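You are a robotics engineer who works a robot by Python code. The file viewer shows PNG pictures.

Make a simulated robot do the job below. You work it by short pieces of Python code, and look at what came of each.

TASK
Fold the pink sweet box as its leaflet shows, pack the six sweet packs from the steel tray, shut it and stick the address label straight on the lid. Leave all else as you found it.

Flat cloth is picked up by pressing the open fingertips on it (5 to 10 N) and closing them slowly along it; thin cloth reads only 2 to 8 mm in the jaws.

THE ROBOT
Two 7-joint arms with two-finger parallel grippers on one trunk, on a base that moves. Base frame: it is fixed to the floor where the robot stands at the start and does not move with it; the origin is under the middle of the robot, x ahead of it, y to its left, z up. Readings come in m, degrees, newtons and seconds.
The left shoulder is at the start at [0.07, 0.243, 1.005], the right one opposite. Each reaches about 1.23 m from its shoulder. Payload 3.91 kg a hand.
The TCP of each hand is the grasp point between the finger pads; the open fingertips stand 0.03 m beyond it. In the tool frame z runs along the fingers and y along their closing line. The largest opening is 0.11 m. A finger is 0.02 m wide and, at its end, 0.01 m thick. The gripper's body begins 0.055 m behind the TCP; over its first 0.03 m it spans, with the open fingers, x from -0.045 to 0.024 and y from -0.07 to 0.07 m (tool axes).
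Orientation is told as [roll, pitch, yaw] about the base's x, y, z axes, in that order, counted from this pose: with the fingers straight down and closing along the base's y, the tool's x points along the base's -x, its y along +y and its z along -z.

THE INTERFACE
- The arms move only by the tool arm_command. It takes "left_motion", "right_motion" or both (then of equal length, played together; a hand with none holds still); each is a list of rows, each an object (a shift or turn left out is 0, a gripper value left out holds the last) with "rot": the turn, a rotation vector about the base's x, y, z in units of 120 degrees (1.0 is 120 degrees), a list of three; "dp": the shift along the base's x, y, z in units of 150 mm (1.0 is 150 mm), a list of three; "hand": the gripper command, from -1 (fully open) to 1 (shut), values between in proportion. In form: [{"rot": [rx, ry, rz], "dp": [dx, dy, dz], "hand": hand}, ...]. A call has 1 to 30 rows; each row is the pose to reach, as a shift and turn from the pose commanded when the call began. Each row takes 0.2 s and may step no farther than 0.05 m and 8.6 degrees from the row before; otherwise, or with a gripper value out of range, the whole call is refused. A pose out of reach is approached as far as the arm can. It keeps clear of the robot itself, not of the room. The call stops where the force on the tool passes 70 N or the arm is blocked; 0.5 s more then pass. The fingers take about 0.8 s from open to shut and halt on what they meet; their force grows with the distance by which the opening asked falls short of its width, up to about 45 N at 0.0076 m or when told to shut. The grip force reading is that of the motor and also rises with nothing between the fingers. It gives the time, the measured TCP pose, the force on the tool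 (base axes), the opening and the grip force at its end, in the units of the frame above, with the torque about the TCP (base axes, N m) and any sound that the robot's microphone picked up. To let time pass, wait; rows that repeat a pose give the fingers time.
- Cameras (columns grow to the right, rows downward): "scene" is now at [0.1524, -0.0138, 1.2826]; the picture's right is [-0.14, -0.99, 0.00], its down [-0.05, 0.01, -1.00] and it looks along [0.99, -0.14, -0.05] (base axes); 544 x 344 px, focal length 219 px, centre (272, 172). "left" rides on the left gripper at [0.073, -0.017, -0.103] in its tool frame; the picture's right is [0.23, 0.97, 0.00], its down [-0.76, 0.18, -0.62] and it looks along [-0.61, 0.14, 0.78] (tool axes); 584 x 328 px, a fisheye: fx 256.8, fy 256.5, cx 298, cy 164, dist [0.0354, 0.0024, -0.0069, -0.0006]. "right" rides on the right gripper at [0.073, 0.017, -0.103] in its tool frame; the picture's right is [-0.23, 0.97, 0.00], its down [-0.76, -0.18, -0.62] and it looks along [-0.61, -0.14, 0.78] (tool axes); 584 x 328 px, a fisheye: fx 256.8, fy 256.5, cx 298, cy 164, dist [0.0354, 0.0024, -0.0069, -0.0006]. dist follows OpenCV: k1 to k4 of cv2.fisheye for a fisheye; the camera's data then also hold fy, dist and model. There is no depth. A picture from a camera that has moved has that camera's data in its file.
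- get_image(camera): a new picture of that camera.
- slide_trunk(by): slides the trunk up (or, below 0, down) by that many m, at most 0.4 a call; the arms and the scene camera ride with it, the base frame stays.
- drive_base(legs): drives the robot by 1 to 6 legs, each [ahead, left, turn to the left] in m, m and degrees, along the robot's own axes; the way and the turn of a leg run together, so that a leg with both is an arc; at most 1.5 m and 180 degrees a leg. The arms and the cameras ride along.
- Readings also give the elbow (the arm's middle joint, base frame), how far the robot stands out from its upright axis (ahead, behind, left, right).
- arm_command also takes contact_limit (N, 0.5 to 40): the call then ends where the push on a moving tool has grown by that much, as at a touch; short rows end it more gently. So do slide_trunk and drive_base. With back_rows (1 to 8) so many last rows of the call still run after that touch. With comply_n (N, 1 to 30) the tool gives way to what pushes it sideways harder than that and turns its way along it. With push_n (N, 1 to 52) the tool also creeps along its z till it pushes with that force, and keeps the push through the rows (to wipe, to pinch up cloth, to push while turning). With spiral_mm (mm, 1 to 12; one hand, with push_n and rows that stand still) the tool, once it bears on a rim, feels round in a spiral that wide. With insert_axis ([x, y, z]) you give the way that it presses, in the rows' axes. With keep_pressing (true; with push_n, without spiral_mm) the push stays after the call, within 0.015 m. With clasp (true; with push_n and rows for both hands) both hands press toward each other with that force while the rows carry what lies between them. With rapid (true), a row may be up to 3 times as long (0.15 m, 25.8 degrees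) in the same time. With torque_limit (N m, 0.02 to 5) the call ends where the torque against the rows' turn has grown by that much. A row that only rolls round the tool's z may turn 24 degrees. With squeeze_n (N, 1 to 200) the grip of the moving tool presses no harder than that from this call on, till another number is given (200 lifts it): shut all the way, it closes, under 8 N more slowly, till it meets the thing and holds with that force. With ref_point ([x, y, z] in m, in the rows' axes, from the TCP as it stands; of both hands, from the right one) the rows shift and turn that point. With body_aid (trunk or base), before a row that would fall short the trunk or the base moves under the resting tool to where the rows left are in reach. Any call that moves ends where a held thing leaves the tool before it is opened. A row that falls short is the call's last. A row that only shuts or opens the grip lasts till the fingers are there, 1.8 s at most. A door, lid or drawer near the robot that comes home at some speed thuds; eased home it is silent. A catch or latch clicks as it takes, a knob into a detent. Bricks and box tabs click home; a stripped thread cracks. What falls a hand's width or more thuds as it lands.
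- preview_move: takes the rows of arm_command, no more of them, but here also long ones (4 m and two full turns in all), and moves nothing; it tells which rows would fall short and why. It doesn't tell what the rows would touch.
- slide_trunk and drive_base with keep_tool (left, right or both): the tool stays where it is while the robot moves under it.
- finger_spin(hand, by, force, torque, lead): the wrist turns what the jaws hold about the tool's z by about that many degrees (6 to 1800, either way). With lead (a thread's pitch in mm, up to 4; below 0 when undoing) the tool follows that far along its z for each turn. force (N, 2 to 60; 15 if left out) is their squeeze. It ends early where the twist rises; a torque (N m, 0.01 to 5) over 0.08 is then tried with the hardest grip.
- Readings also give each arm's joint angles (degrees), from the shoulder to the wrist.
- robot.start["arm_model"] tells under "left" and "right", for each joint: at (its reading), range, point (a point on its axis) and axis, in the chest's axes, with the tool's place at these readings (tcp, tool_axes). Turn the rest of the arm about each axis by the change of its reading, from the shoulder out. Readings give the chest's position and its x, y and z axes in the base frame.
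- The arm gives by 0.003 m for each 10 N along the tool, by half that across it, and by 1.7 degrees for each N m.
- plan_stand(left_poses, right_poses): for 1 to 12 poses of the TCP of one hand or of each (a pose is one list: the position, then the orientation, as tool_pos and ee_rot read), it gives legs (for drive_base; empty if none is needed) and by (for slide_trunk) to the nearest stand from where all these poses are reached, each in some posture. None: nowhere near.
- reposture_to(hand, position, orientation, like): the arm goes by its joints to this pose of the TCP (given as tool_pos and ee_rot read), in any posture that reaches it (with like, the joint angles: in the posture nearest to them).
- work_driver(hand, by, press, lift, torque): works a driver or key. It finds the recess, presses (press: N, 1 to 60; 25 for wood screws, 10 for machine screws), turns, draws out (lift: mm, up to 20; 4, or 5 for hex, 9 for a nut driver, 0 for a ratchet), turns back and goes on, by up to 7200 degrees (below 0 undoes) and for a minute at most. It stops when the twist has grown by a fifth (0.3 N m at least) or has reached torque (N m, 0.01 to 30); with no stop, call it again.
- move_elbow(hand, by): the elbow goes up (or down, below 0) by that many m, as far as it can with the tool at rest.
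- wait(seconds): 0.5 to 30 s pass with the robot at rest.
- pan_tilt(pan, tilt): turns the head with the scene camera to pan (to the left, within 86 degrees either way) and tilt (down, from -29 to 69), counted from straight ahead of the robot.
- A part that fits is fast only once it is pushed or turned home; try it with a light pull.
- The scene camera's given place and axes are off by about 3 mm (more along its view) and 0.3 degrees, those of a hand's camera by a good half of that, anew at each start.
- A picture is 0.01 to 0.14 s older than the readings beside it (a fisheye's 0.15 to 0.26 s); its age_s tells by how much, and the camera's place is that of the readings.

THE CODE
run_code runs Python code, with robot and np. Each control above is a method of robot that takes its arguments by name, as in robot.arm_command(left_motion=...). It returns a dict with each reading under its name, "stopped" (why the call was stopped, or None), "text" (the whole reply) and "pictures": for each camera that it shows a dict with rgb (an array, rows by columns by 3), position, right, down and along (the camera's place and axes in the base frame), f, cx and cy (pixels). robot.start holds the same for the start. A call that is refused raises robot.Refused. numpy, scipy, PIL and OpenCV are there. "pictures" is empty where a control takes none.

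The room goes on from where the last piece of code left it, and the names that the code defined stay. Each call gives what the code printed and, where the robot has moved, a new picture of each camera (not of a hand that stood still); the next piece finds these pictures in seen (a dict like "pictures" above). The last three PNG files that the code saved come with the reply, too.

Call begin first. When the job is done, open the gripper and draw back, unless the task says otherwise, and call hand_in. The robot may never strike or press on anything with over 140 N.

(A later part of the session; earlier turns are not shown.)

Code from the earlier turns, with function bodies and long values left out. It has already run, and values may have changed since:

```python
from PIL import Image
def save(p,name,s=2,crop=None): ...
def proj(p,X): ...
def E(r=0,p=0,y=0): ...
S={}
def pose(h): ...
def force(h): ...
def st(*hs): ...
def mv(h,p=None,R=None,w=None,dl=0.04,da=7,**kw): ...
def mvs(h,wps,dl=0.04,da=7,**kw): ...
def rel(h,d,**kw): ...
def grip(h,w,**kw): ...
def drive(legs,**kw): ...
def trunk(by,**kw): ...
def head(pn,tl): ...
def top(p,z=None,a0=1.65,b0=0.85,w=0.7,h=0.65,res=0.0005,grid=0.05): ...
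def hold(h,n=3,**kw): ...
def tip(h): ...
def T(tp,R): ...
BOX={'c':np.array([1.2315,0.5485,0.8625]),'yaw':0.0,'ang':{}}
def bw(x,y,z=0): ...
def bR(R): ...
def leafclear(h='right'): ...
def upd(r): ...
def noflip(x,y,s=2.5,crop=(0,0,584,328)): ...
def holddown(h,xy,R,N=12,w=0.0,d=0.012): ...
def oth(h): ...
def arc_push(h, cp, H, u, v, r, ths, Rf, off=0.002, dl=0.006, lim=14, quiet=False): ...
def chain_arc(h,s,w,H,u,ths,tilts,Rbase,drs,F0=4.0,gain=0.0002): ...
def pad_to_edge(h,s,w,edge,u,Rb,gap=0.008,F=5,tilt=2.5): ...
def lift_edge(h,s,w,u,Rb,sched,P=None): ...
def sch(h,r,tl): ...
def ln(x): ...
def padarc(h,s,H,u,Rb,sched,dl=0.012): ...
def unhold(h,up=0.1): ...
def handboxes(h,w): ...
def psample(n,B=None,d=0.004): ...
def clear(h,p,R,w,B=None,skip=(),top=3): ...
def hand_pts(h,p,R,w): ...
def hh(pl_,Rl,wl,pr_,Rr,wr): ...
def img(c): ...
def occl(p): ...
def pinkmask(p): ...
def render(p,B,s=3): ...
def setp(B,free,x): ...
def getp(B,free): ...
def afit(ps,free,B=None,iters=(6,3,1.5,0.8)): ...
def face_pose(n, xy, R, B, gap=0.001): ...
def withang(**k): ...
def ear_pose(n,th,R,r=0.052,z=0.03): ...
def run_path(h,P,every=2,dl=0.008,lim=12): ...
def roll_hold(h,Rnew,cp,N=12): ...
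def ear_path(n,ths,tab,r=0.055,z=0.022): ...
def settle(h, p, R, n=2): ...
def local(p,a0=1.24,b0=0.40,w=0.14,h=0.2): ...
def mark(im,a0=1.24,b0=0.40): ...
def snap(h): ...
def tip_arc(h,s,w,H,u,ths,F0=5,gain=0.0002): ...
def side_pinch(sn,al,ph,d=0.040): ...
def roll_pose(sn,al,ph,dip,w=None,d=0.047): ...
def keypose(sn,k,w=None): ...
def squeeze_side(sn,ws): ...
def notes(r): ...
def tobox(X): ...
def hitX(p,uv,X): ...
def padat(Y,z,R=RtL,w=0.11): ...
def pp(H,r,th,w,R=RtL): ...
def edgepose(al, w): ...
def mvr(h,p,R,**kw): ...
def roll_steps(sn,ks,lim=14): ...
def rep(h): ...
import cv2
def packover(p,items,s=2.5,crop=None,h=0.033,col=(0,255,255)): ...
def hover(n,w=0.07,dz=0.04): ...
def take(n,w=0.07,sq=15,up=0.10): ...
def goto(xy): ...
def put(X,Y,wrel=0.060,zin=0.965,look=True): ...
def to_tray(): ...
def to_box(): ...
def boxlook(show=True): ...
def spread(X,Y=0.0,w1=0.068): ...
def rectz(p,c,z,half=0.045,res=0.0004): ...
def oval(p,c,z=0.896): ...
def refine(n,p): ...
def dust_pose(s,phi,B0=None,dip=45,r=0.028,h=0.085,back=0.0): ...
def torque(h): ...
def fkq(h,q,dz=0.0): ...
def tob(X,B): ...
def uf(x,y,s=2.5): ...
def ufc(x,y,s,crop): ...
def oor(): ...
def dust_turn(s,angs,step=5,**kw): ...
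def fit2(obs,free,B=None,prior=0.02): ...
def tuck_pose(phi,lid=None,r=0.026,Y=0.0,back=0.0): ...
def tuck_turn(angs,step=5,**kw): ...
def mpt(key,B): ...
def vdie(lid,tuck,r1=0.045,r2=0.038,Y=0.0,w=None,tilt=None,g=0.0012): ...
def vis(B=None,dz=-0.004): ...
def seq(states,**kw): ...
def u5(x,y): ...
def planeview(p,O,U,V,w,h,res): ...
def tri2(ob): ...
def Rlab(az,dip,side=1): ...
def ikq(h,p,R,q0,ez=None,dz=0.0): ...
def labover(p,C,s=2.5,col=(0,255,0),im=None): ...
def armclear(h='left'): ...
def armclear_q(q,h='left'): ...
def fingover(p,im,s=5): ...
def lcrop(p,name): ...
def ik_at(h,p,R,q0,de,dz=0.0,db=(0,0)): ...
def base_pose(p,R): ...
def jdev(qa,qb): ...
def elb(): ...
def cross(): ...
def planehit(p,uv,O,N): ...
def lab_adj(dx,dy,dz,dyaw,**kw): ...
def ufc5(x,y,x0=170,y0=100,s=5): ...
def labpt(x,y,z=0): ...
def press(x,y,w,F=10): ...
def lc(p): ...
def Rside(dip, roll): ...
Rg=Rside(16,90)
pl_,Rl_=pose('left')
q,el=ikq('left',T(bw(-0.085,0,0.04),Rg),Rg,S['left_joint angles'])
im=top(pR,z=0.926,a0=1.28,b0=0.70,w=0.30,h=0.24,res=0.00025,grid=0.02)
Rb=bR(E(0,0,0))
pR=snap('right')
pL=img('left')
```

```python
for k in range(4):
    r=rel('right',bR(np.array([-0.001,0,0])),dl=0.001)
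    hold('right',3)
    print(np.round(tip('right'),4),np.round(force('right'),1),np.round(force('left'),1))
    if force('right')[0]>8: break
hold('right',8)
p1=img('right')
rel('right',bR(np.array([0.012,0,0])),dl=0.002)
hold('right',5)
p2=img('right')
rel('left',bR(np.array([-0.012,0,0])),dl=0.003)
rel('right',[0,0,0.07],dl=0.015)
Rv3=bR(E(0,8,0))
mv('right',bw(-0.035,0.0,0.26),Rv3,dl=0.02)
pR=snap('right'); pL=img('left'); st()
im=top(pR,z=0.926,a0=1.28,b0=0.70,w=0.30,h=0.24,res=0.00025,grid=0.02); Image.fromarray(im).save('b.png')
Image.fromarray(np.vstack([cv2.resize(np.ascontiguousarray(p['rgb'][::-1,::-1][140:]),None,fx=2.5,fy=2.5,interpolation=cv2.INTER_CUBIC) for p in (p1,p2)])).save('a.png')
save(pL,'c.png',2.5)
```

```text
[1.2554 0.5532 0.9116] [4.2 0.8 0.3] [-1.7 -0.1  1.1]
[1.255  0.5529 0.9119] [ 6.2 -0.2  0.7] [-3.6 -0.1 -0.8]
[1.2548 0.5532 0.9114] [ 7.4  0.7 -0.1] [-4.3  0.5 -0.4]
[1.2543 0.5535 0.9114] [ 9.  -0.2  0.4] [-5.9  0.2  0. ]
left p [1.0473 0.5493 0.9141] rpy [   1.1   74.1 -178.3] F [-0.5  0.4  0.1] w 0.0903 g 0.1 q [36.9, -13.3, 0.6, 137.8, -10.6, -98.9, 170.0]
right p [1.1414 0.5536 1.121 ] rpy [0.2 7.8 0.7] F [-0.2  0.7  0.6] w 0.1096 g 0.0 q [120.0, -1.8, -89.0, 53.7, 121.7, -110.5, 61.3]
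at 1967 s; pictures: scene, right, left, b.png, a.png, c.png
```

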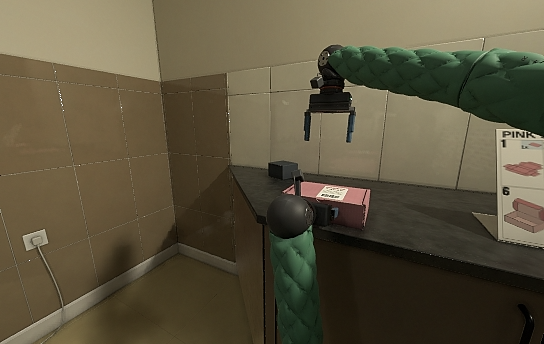

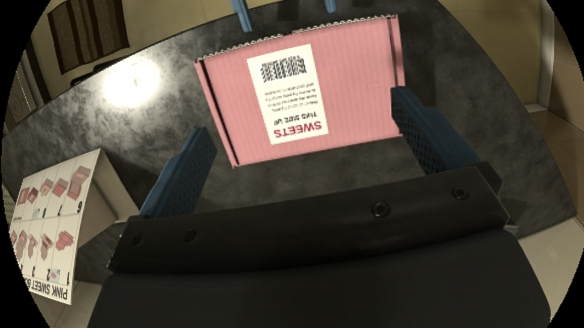

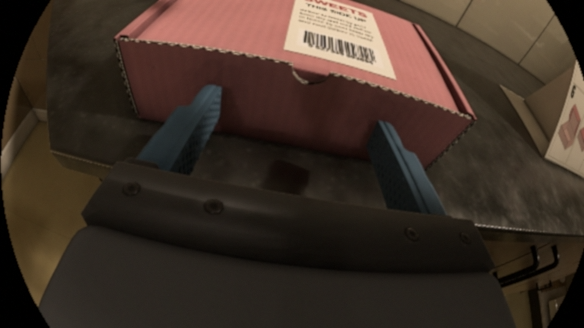

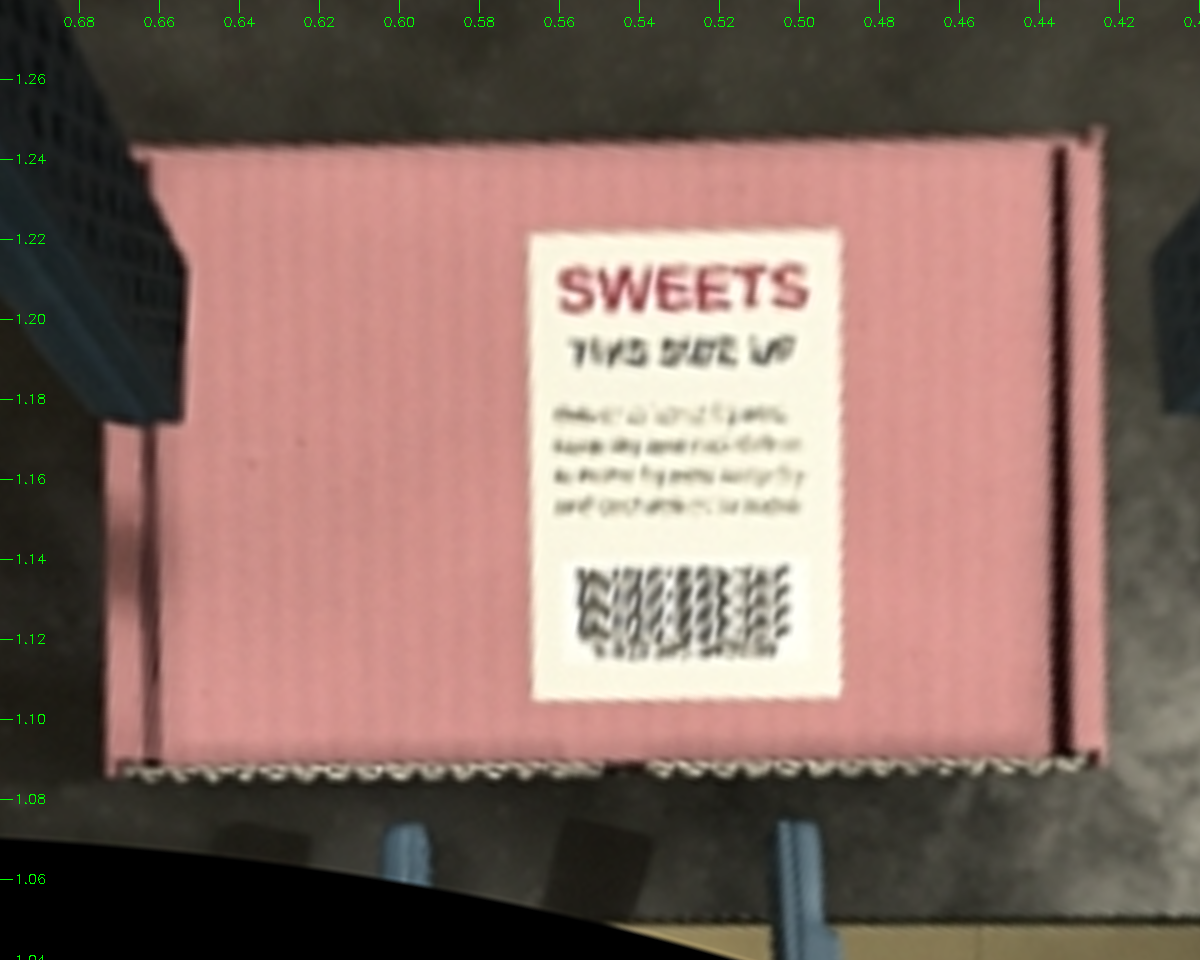

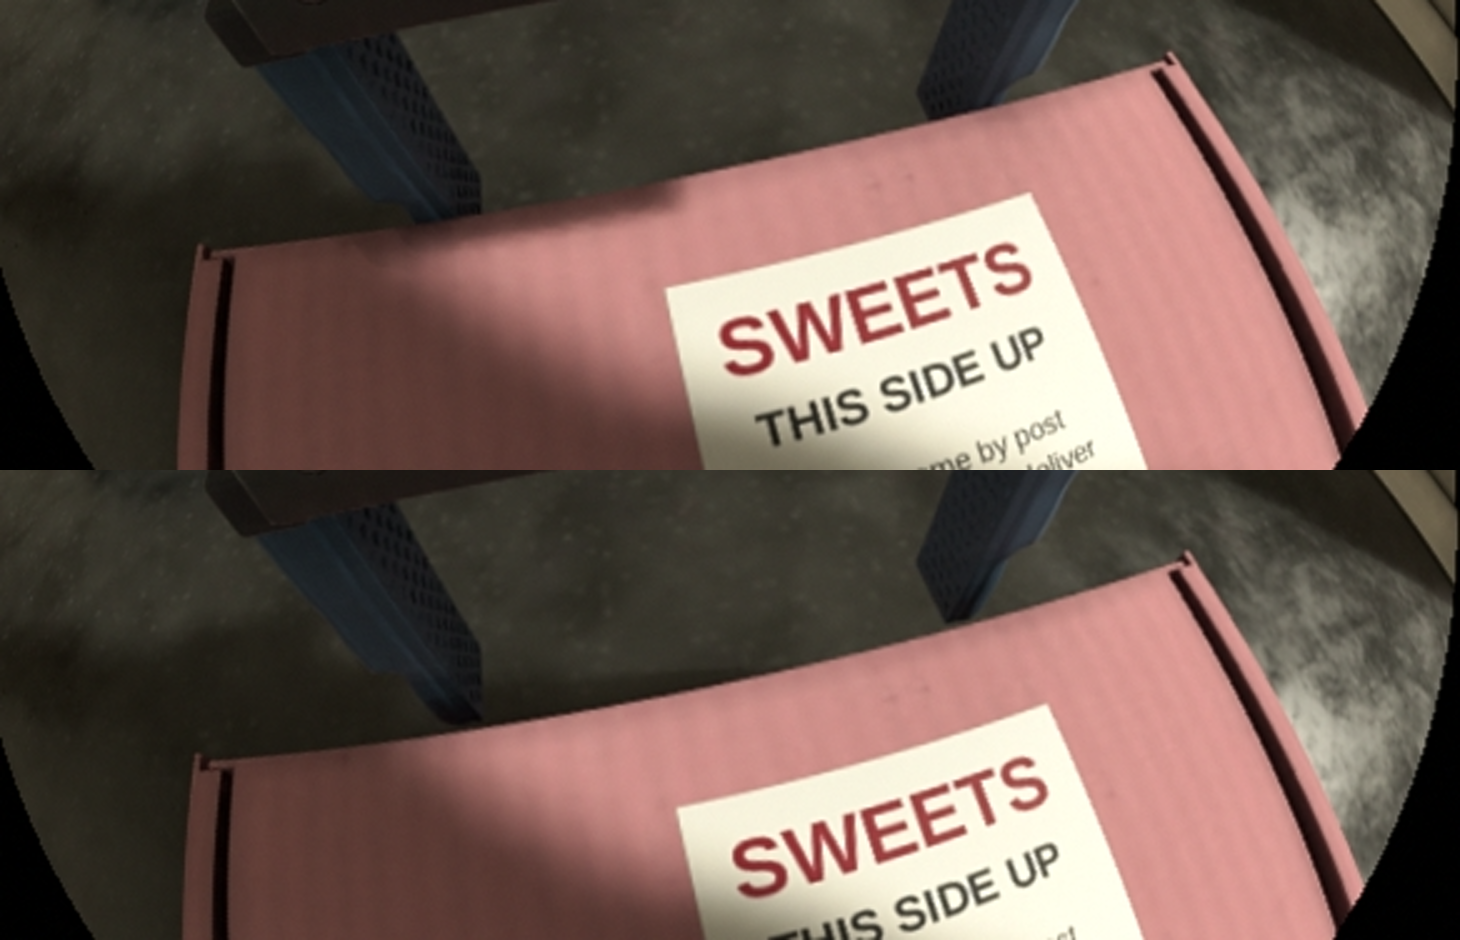

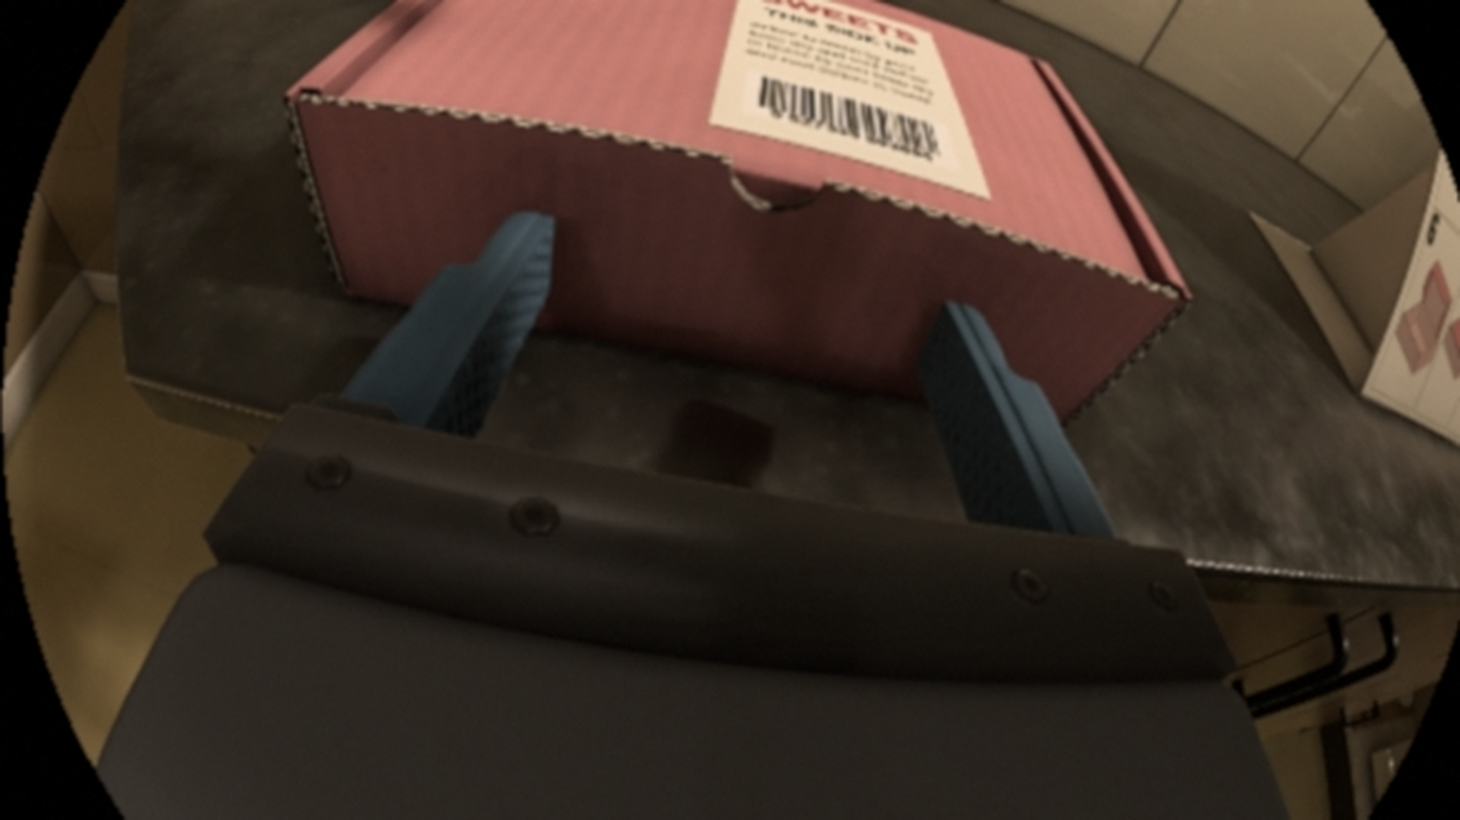

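```python
BOX['c']=np.array([1.1675,0.552,0.8617]); BOX['yaw']=0.5
Rq_=bR(E(0,0,0)); LC=np.array([1.164,0.531,0.930])
print(hh(*pose('left'),0.09,T(labpt(-0.04,0),Rq_),Rq_,0.03))
mv('right',T(labpt(-0.04,0,0.06),Rq_),Rq_,w=0.03,dl=0.02)
pA=img('left')
pl=press(-0.04,0,0.03,9)
rel('right',[0,0,0.05],dl=0.015)
mv('right',bw(-0.025,0.0,0.28),bR(E(0,8,0)),w=0.11,dl=0.02)
upd(robot.wait(seconds=20))
pR=img('right'); pL=img('left'); st()
im=top(pR,z=0.926,a0=1.28,b0=0.70,w=0.30,h=0.24,res=0.00025,grid=0.02); Image.fromarray(im).save('b.png')
Image.fromarray(np.vstack([cv2.resize(p['rgb'][:170,80:520],None,fx=3,fy=3,interpolation=cv2.INTER_CUBIC) for p in (pA,pl,pL)])).save('c.png')
```

```text
29
STOPPED stopped in row 13 (right hand): the force on the tool changed by as much as was asked; the commanded pose now lies on the row's line, as far along as the tool got
touch [1.1249 0.5314 0.9295] [-1.1 -0.7  1. ] pressed [1.1249 0.5314 0.9292] [-0.6  1.1  8.5]
left p [1.0474 0.5494 0.9141] rpy [   1.1   74.1 -178.2] F [ 0.   0.  -0.3] w 0.0903 g 0.1 q [36.7, -13.3, 0.6, 137.8, -10.6, -98.7, 170.0]
right p [1.1426 0.5529 1.1375] rpy [-0.1  8.2  0.7] F [0.6 0.3 0. ] w 0.1099 g 0.0 q [122.3, -3.0, -92.2, 50.9, 125.0, -111.0, 59.2]
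at 2001 s; pictures: scene, right, b.png, c.png
```

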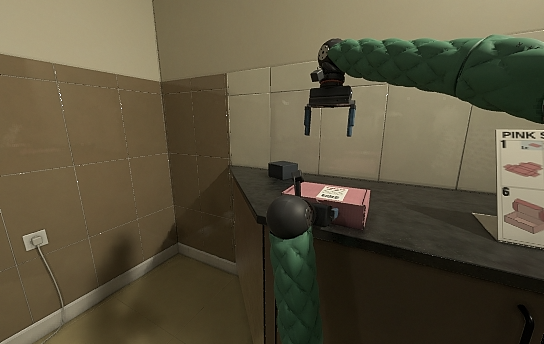

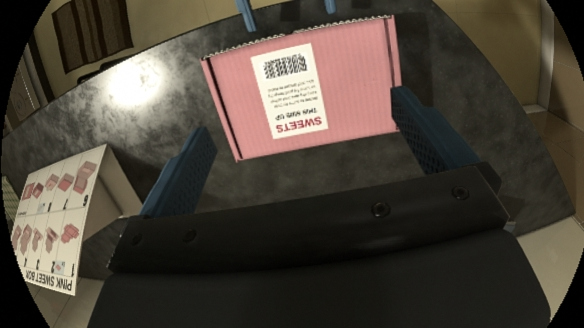

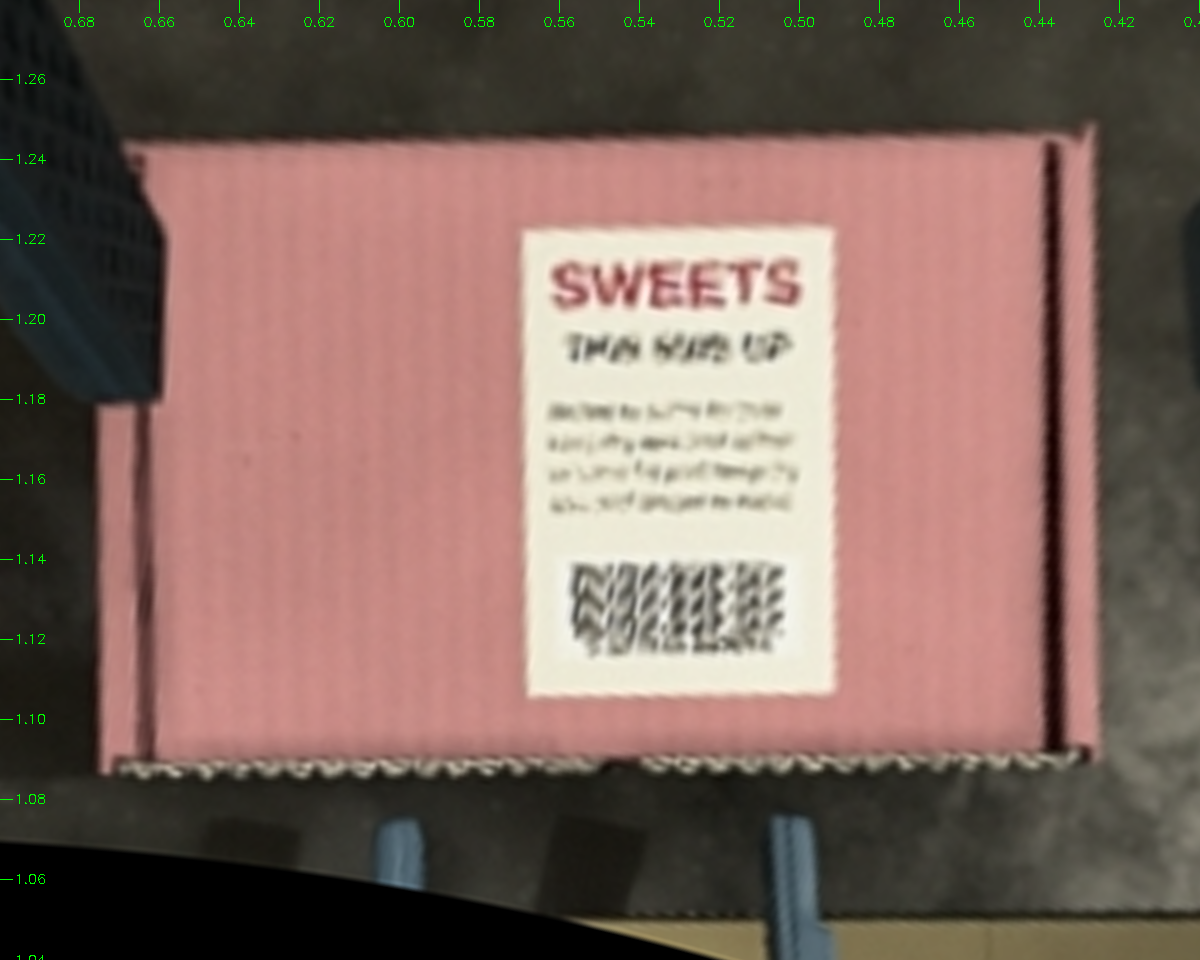

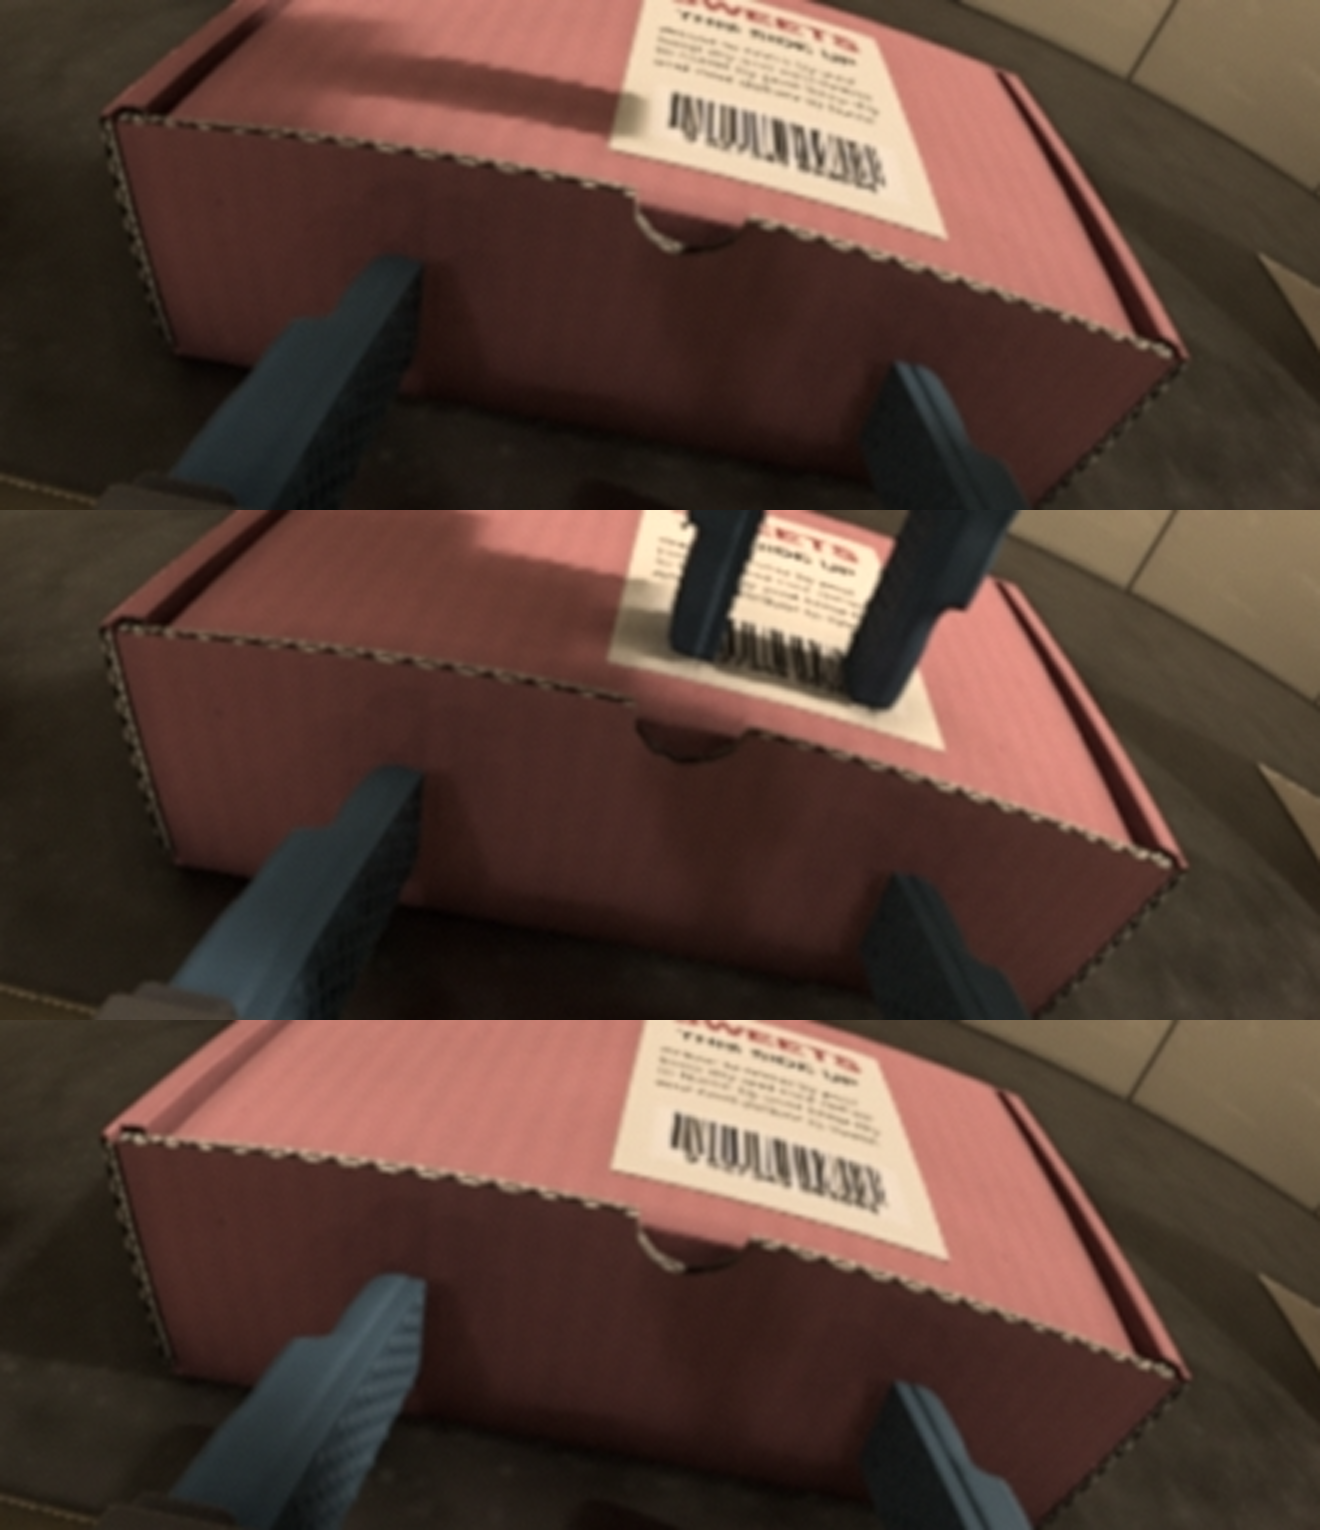

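```python
grip('left',0.11)
head(86,55); a=img('scene'); head(-86,55); b=img('scene')
def foot(p):
    im=cv2.resize(p['rgb'],None,fx=2,fy=2).copy()
    for (x,y) in [(x,y) for x in np.arange(-0.3,0.61,0.1) for y in (-0.05,0.65,0.75)]:
        X=np.array([x,y,0.0])
        if (X-p['position'])@p['along']>0.05:
            u,v=proj(p,X)[0]*2
            if abs(u)<3000 and abs(v)<3000: cv2.circle(im,(int(u),int(v)),3,(0,255,0),-1); cv2.putText(im,f'{x:.1f},{y:.2f}',(int(u)-20,int(v)-6),0,0.35,(0,255,0),1)
    return im
Image.fromarray(foot(a)).save('a.png'); Image.fromarray(foot(b)).save('b.png')
print(S['text'][-900:] if 'text' in S else S.keys())
```

```text
pos: [1.184, -0.0134, 0.9138]
left_ee_rot: [1.3, 74.1, 153.5]
left_contact_force: [0.4, 0.6, 0.8]
left_ft_torque: [0.0, -0.03, 0.01]
left_width: 0.11
left_grip_force: 0.0
left_joint angles: [36.8, -13.3, 0.7, 137.8, -10.6, -98.8, 170.0]
left_elbow: [0.8911, 0.0461, 0.488]
right_tool_pos: [1.268, -0.0571, 1.1375]
right_ee_rot: [-0.1, 8.2, -27.7]
right_contact_force: [0.4, 0.4, 0.7]
right_ft_torque: [0.01, -0.02, -0.02]
right_width: 0.1099
right_grip_force: 0.1
right_joint angles: [122.3, -3.0, -92.2, 50.9, 125.0, -111.0, 59.2]
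right_elbow: [0.852, -0.2673, 1.1724]
trunk travel left (down, up): [-0.332, 0.608]
robot x, y, heading: [0.4723, 0.1406, -28.2]
stands out: [0.878, 0.27, 0.325, 0.313]
chest position: [0.4809, 0.1328, 0.8848]
chest axes: [[0.8805, -0.4739, -0.0096], [0.4739, 0.8806, -0.0009], [0.0088, -0.0038, 1.0]]
head pan, tilt: [-85.9, 55.0]
stops so far: 2, the hardest at 96 N
at 2006 s; pictures: scene, left, a.png, b.png
```

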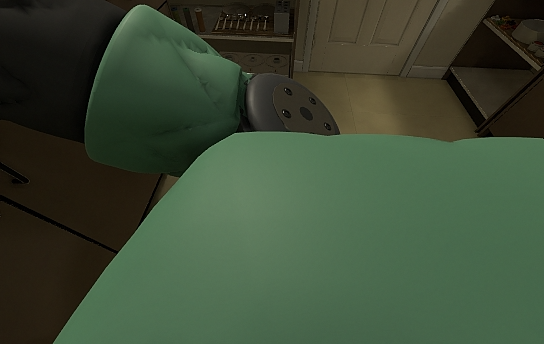

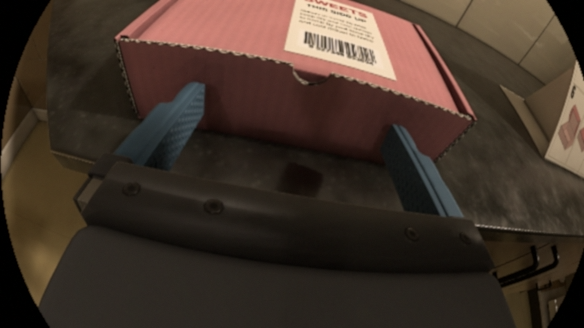

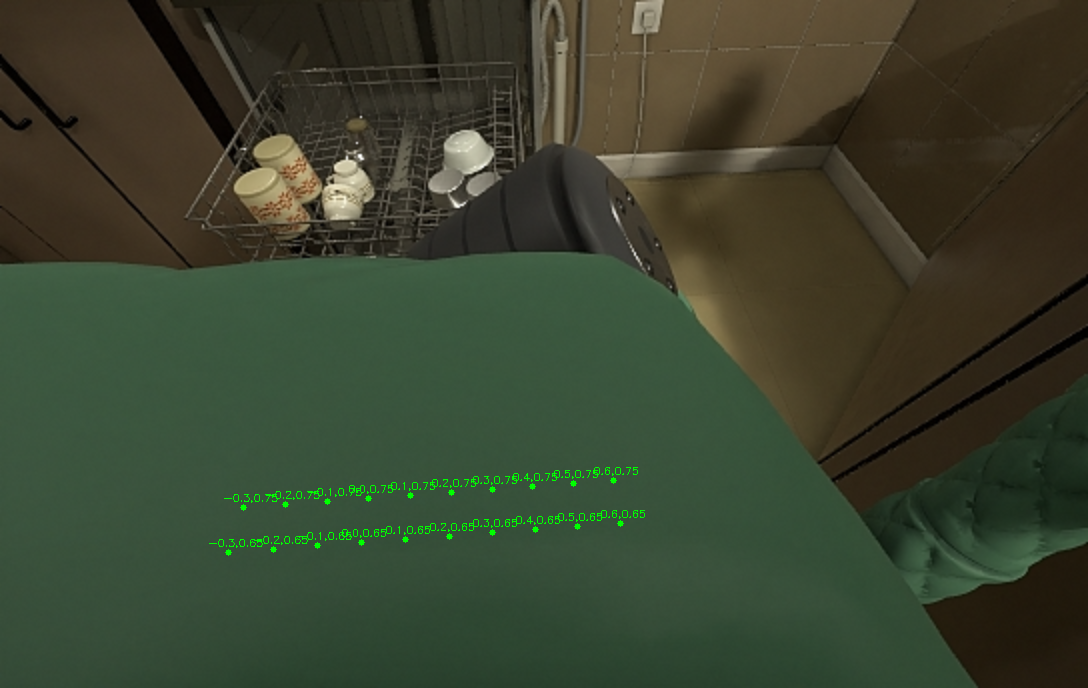

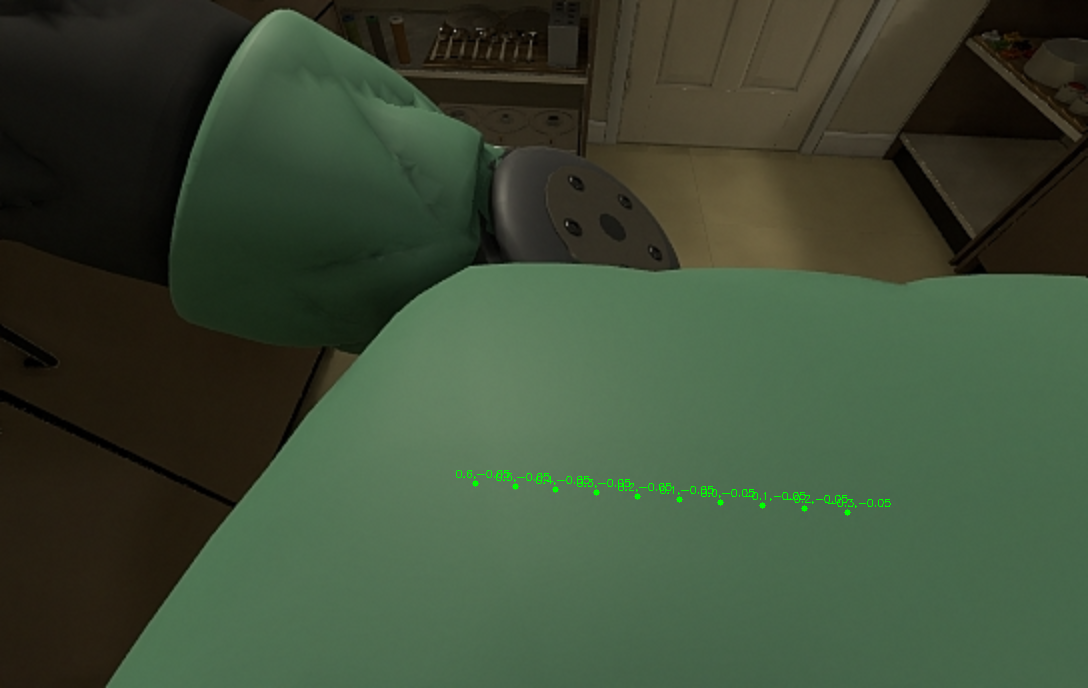

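```python
head(5,12)
drive([[-0.08,0,0],[-0.14,-0.08,0]])
trunk(0.15)
head(5,20)
upd(robot.wait(seconds=3))
pS=img('scene'); pR=img('right'); pL=img('left'); st()
save(pS,'a.png',2.6)
save(np.ascontiguousarray(pR['rgb'][::-1,::-1]),'b.png',2.5)
u,v=proj(pS,bw(0,0,0.04))[0].astype(int)
save(pS,'c.png',8,crop=(u-60,v-40,u+60,v+40))
print(S['text'][:300])
```

```text
base [0.1253 0.2633 0.4   ]  None
chest [0.2433, 0.1706, 1.0341] 
left p [0.8186 0.4732 1.064 ] rpy [   1.3   74.2 -177.8] F [ 0.5 -0.1  0. ] w 0.11 g 0.1 q [36.8, -13.4, 0.6, 137.9, -10.7, -99.0, 169.9]
right p [0.9151 0.4736 1.2876] rpy [-0.2  8.3  0.8] F [ 0.1 -0.3  0.1] w 0.1099 g 0.1 q [122.4, -2.9, -92.1, 51.1, 125.1, -111.0, 59.3]
clock: 2017.7
left_tool_pos: [0.9452, 0.0269, 1.064]
left_ee_rot: [1.3, 74.2, 153.8]
left_contact_force: [0.4, -0.3, 0.0]
left_mean force: [-0.07, -0.14, -0.16]
left_ft_torque: [0.03, -0.02, -0.02]
left_width: 0.11
left_grip_force: 0.1
left_joint angles: [36.8, -13.4, 0.6, 137.9, -10.7, -99.0, 169.9
at 2018 s; pictures: scene, right, left, a.png, b.png, c.png
```

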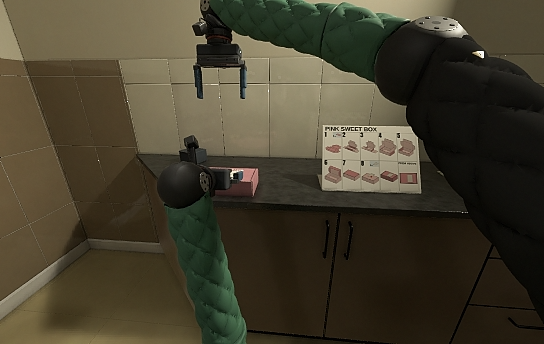

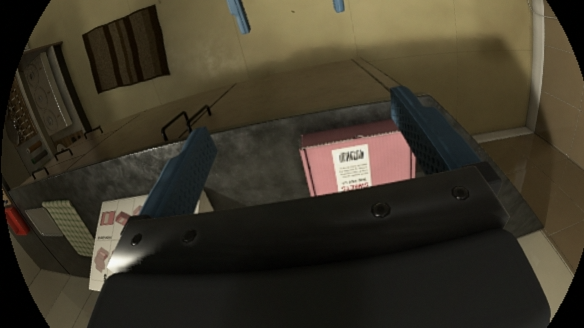

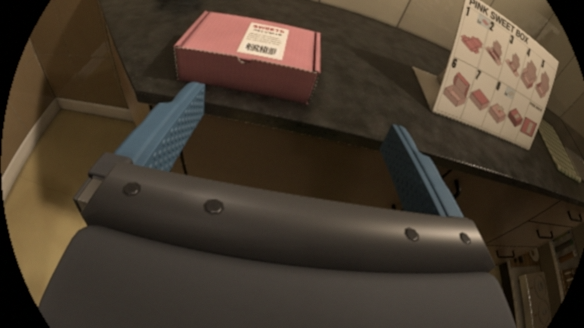

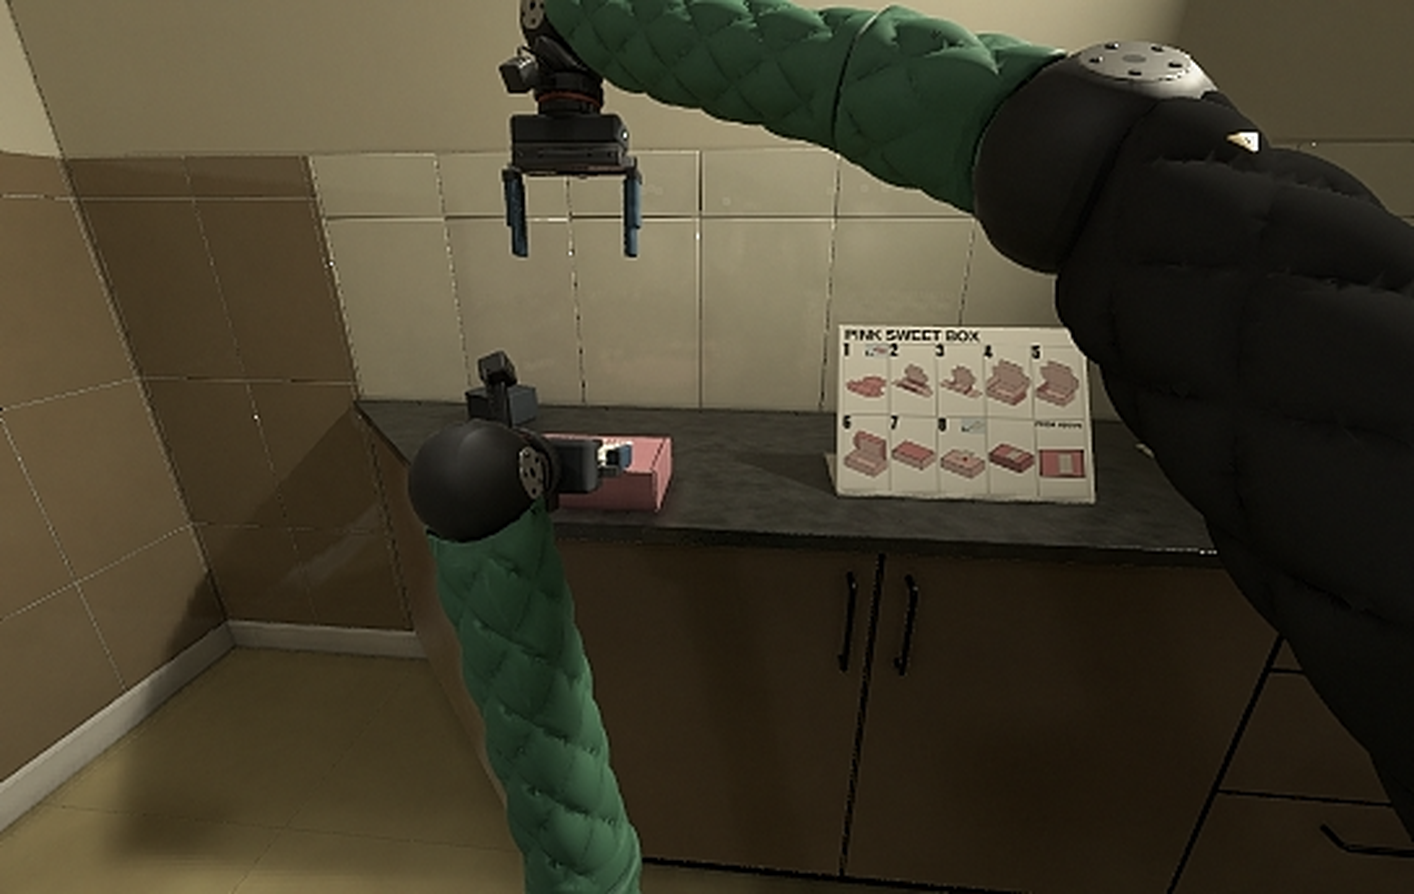

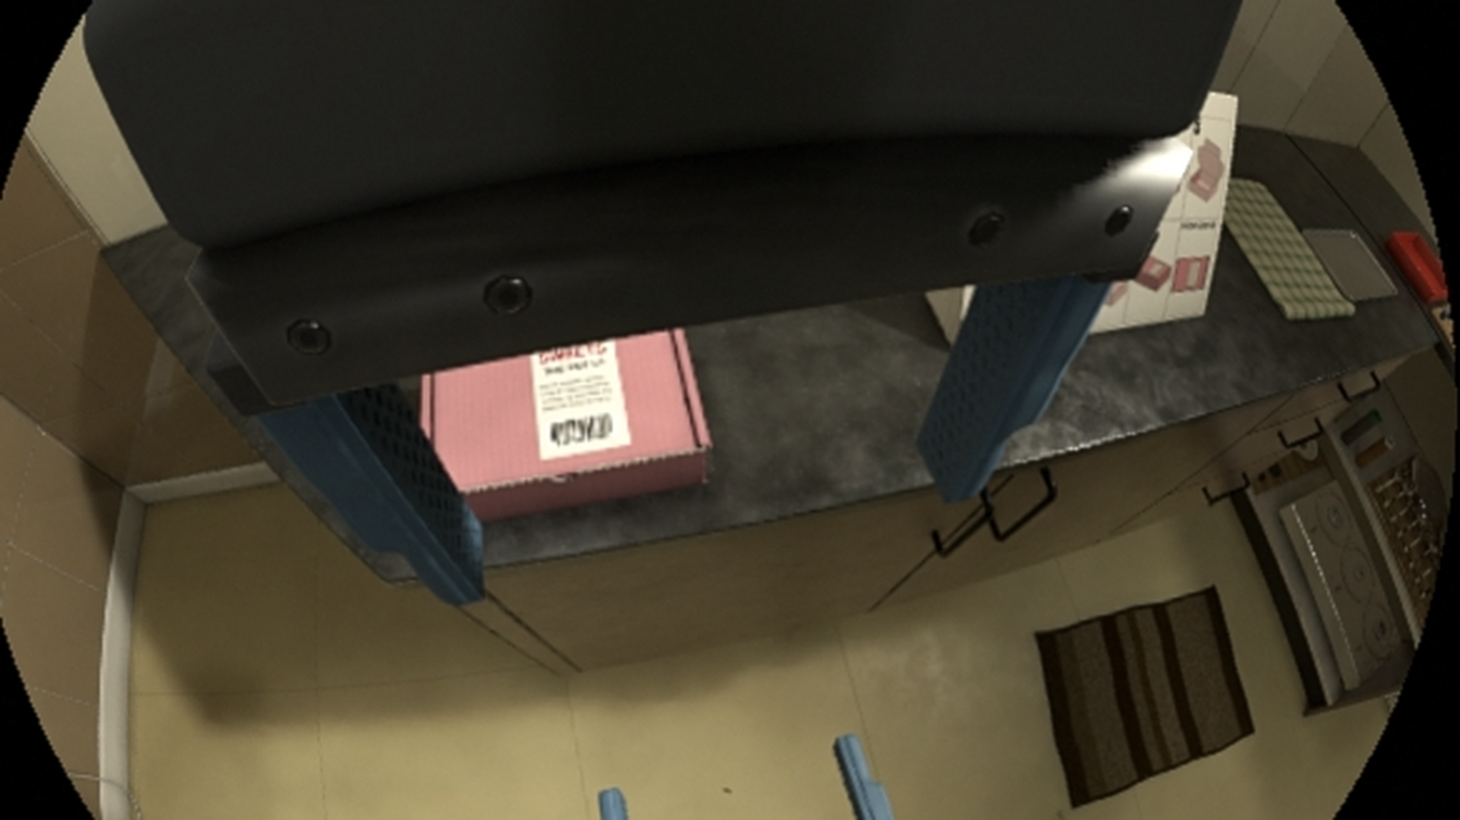

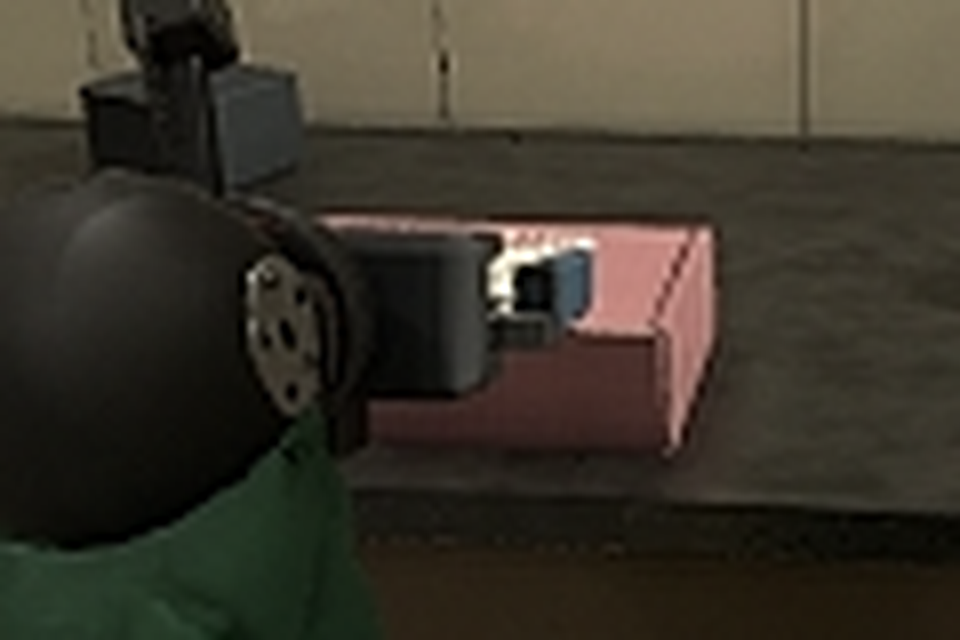

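Request:
hand_in()

```text
Handed in.
```

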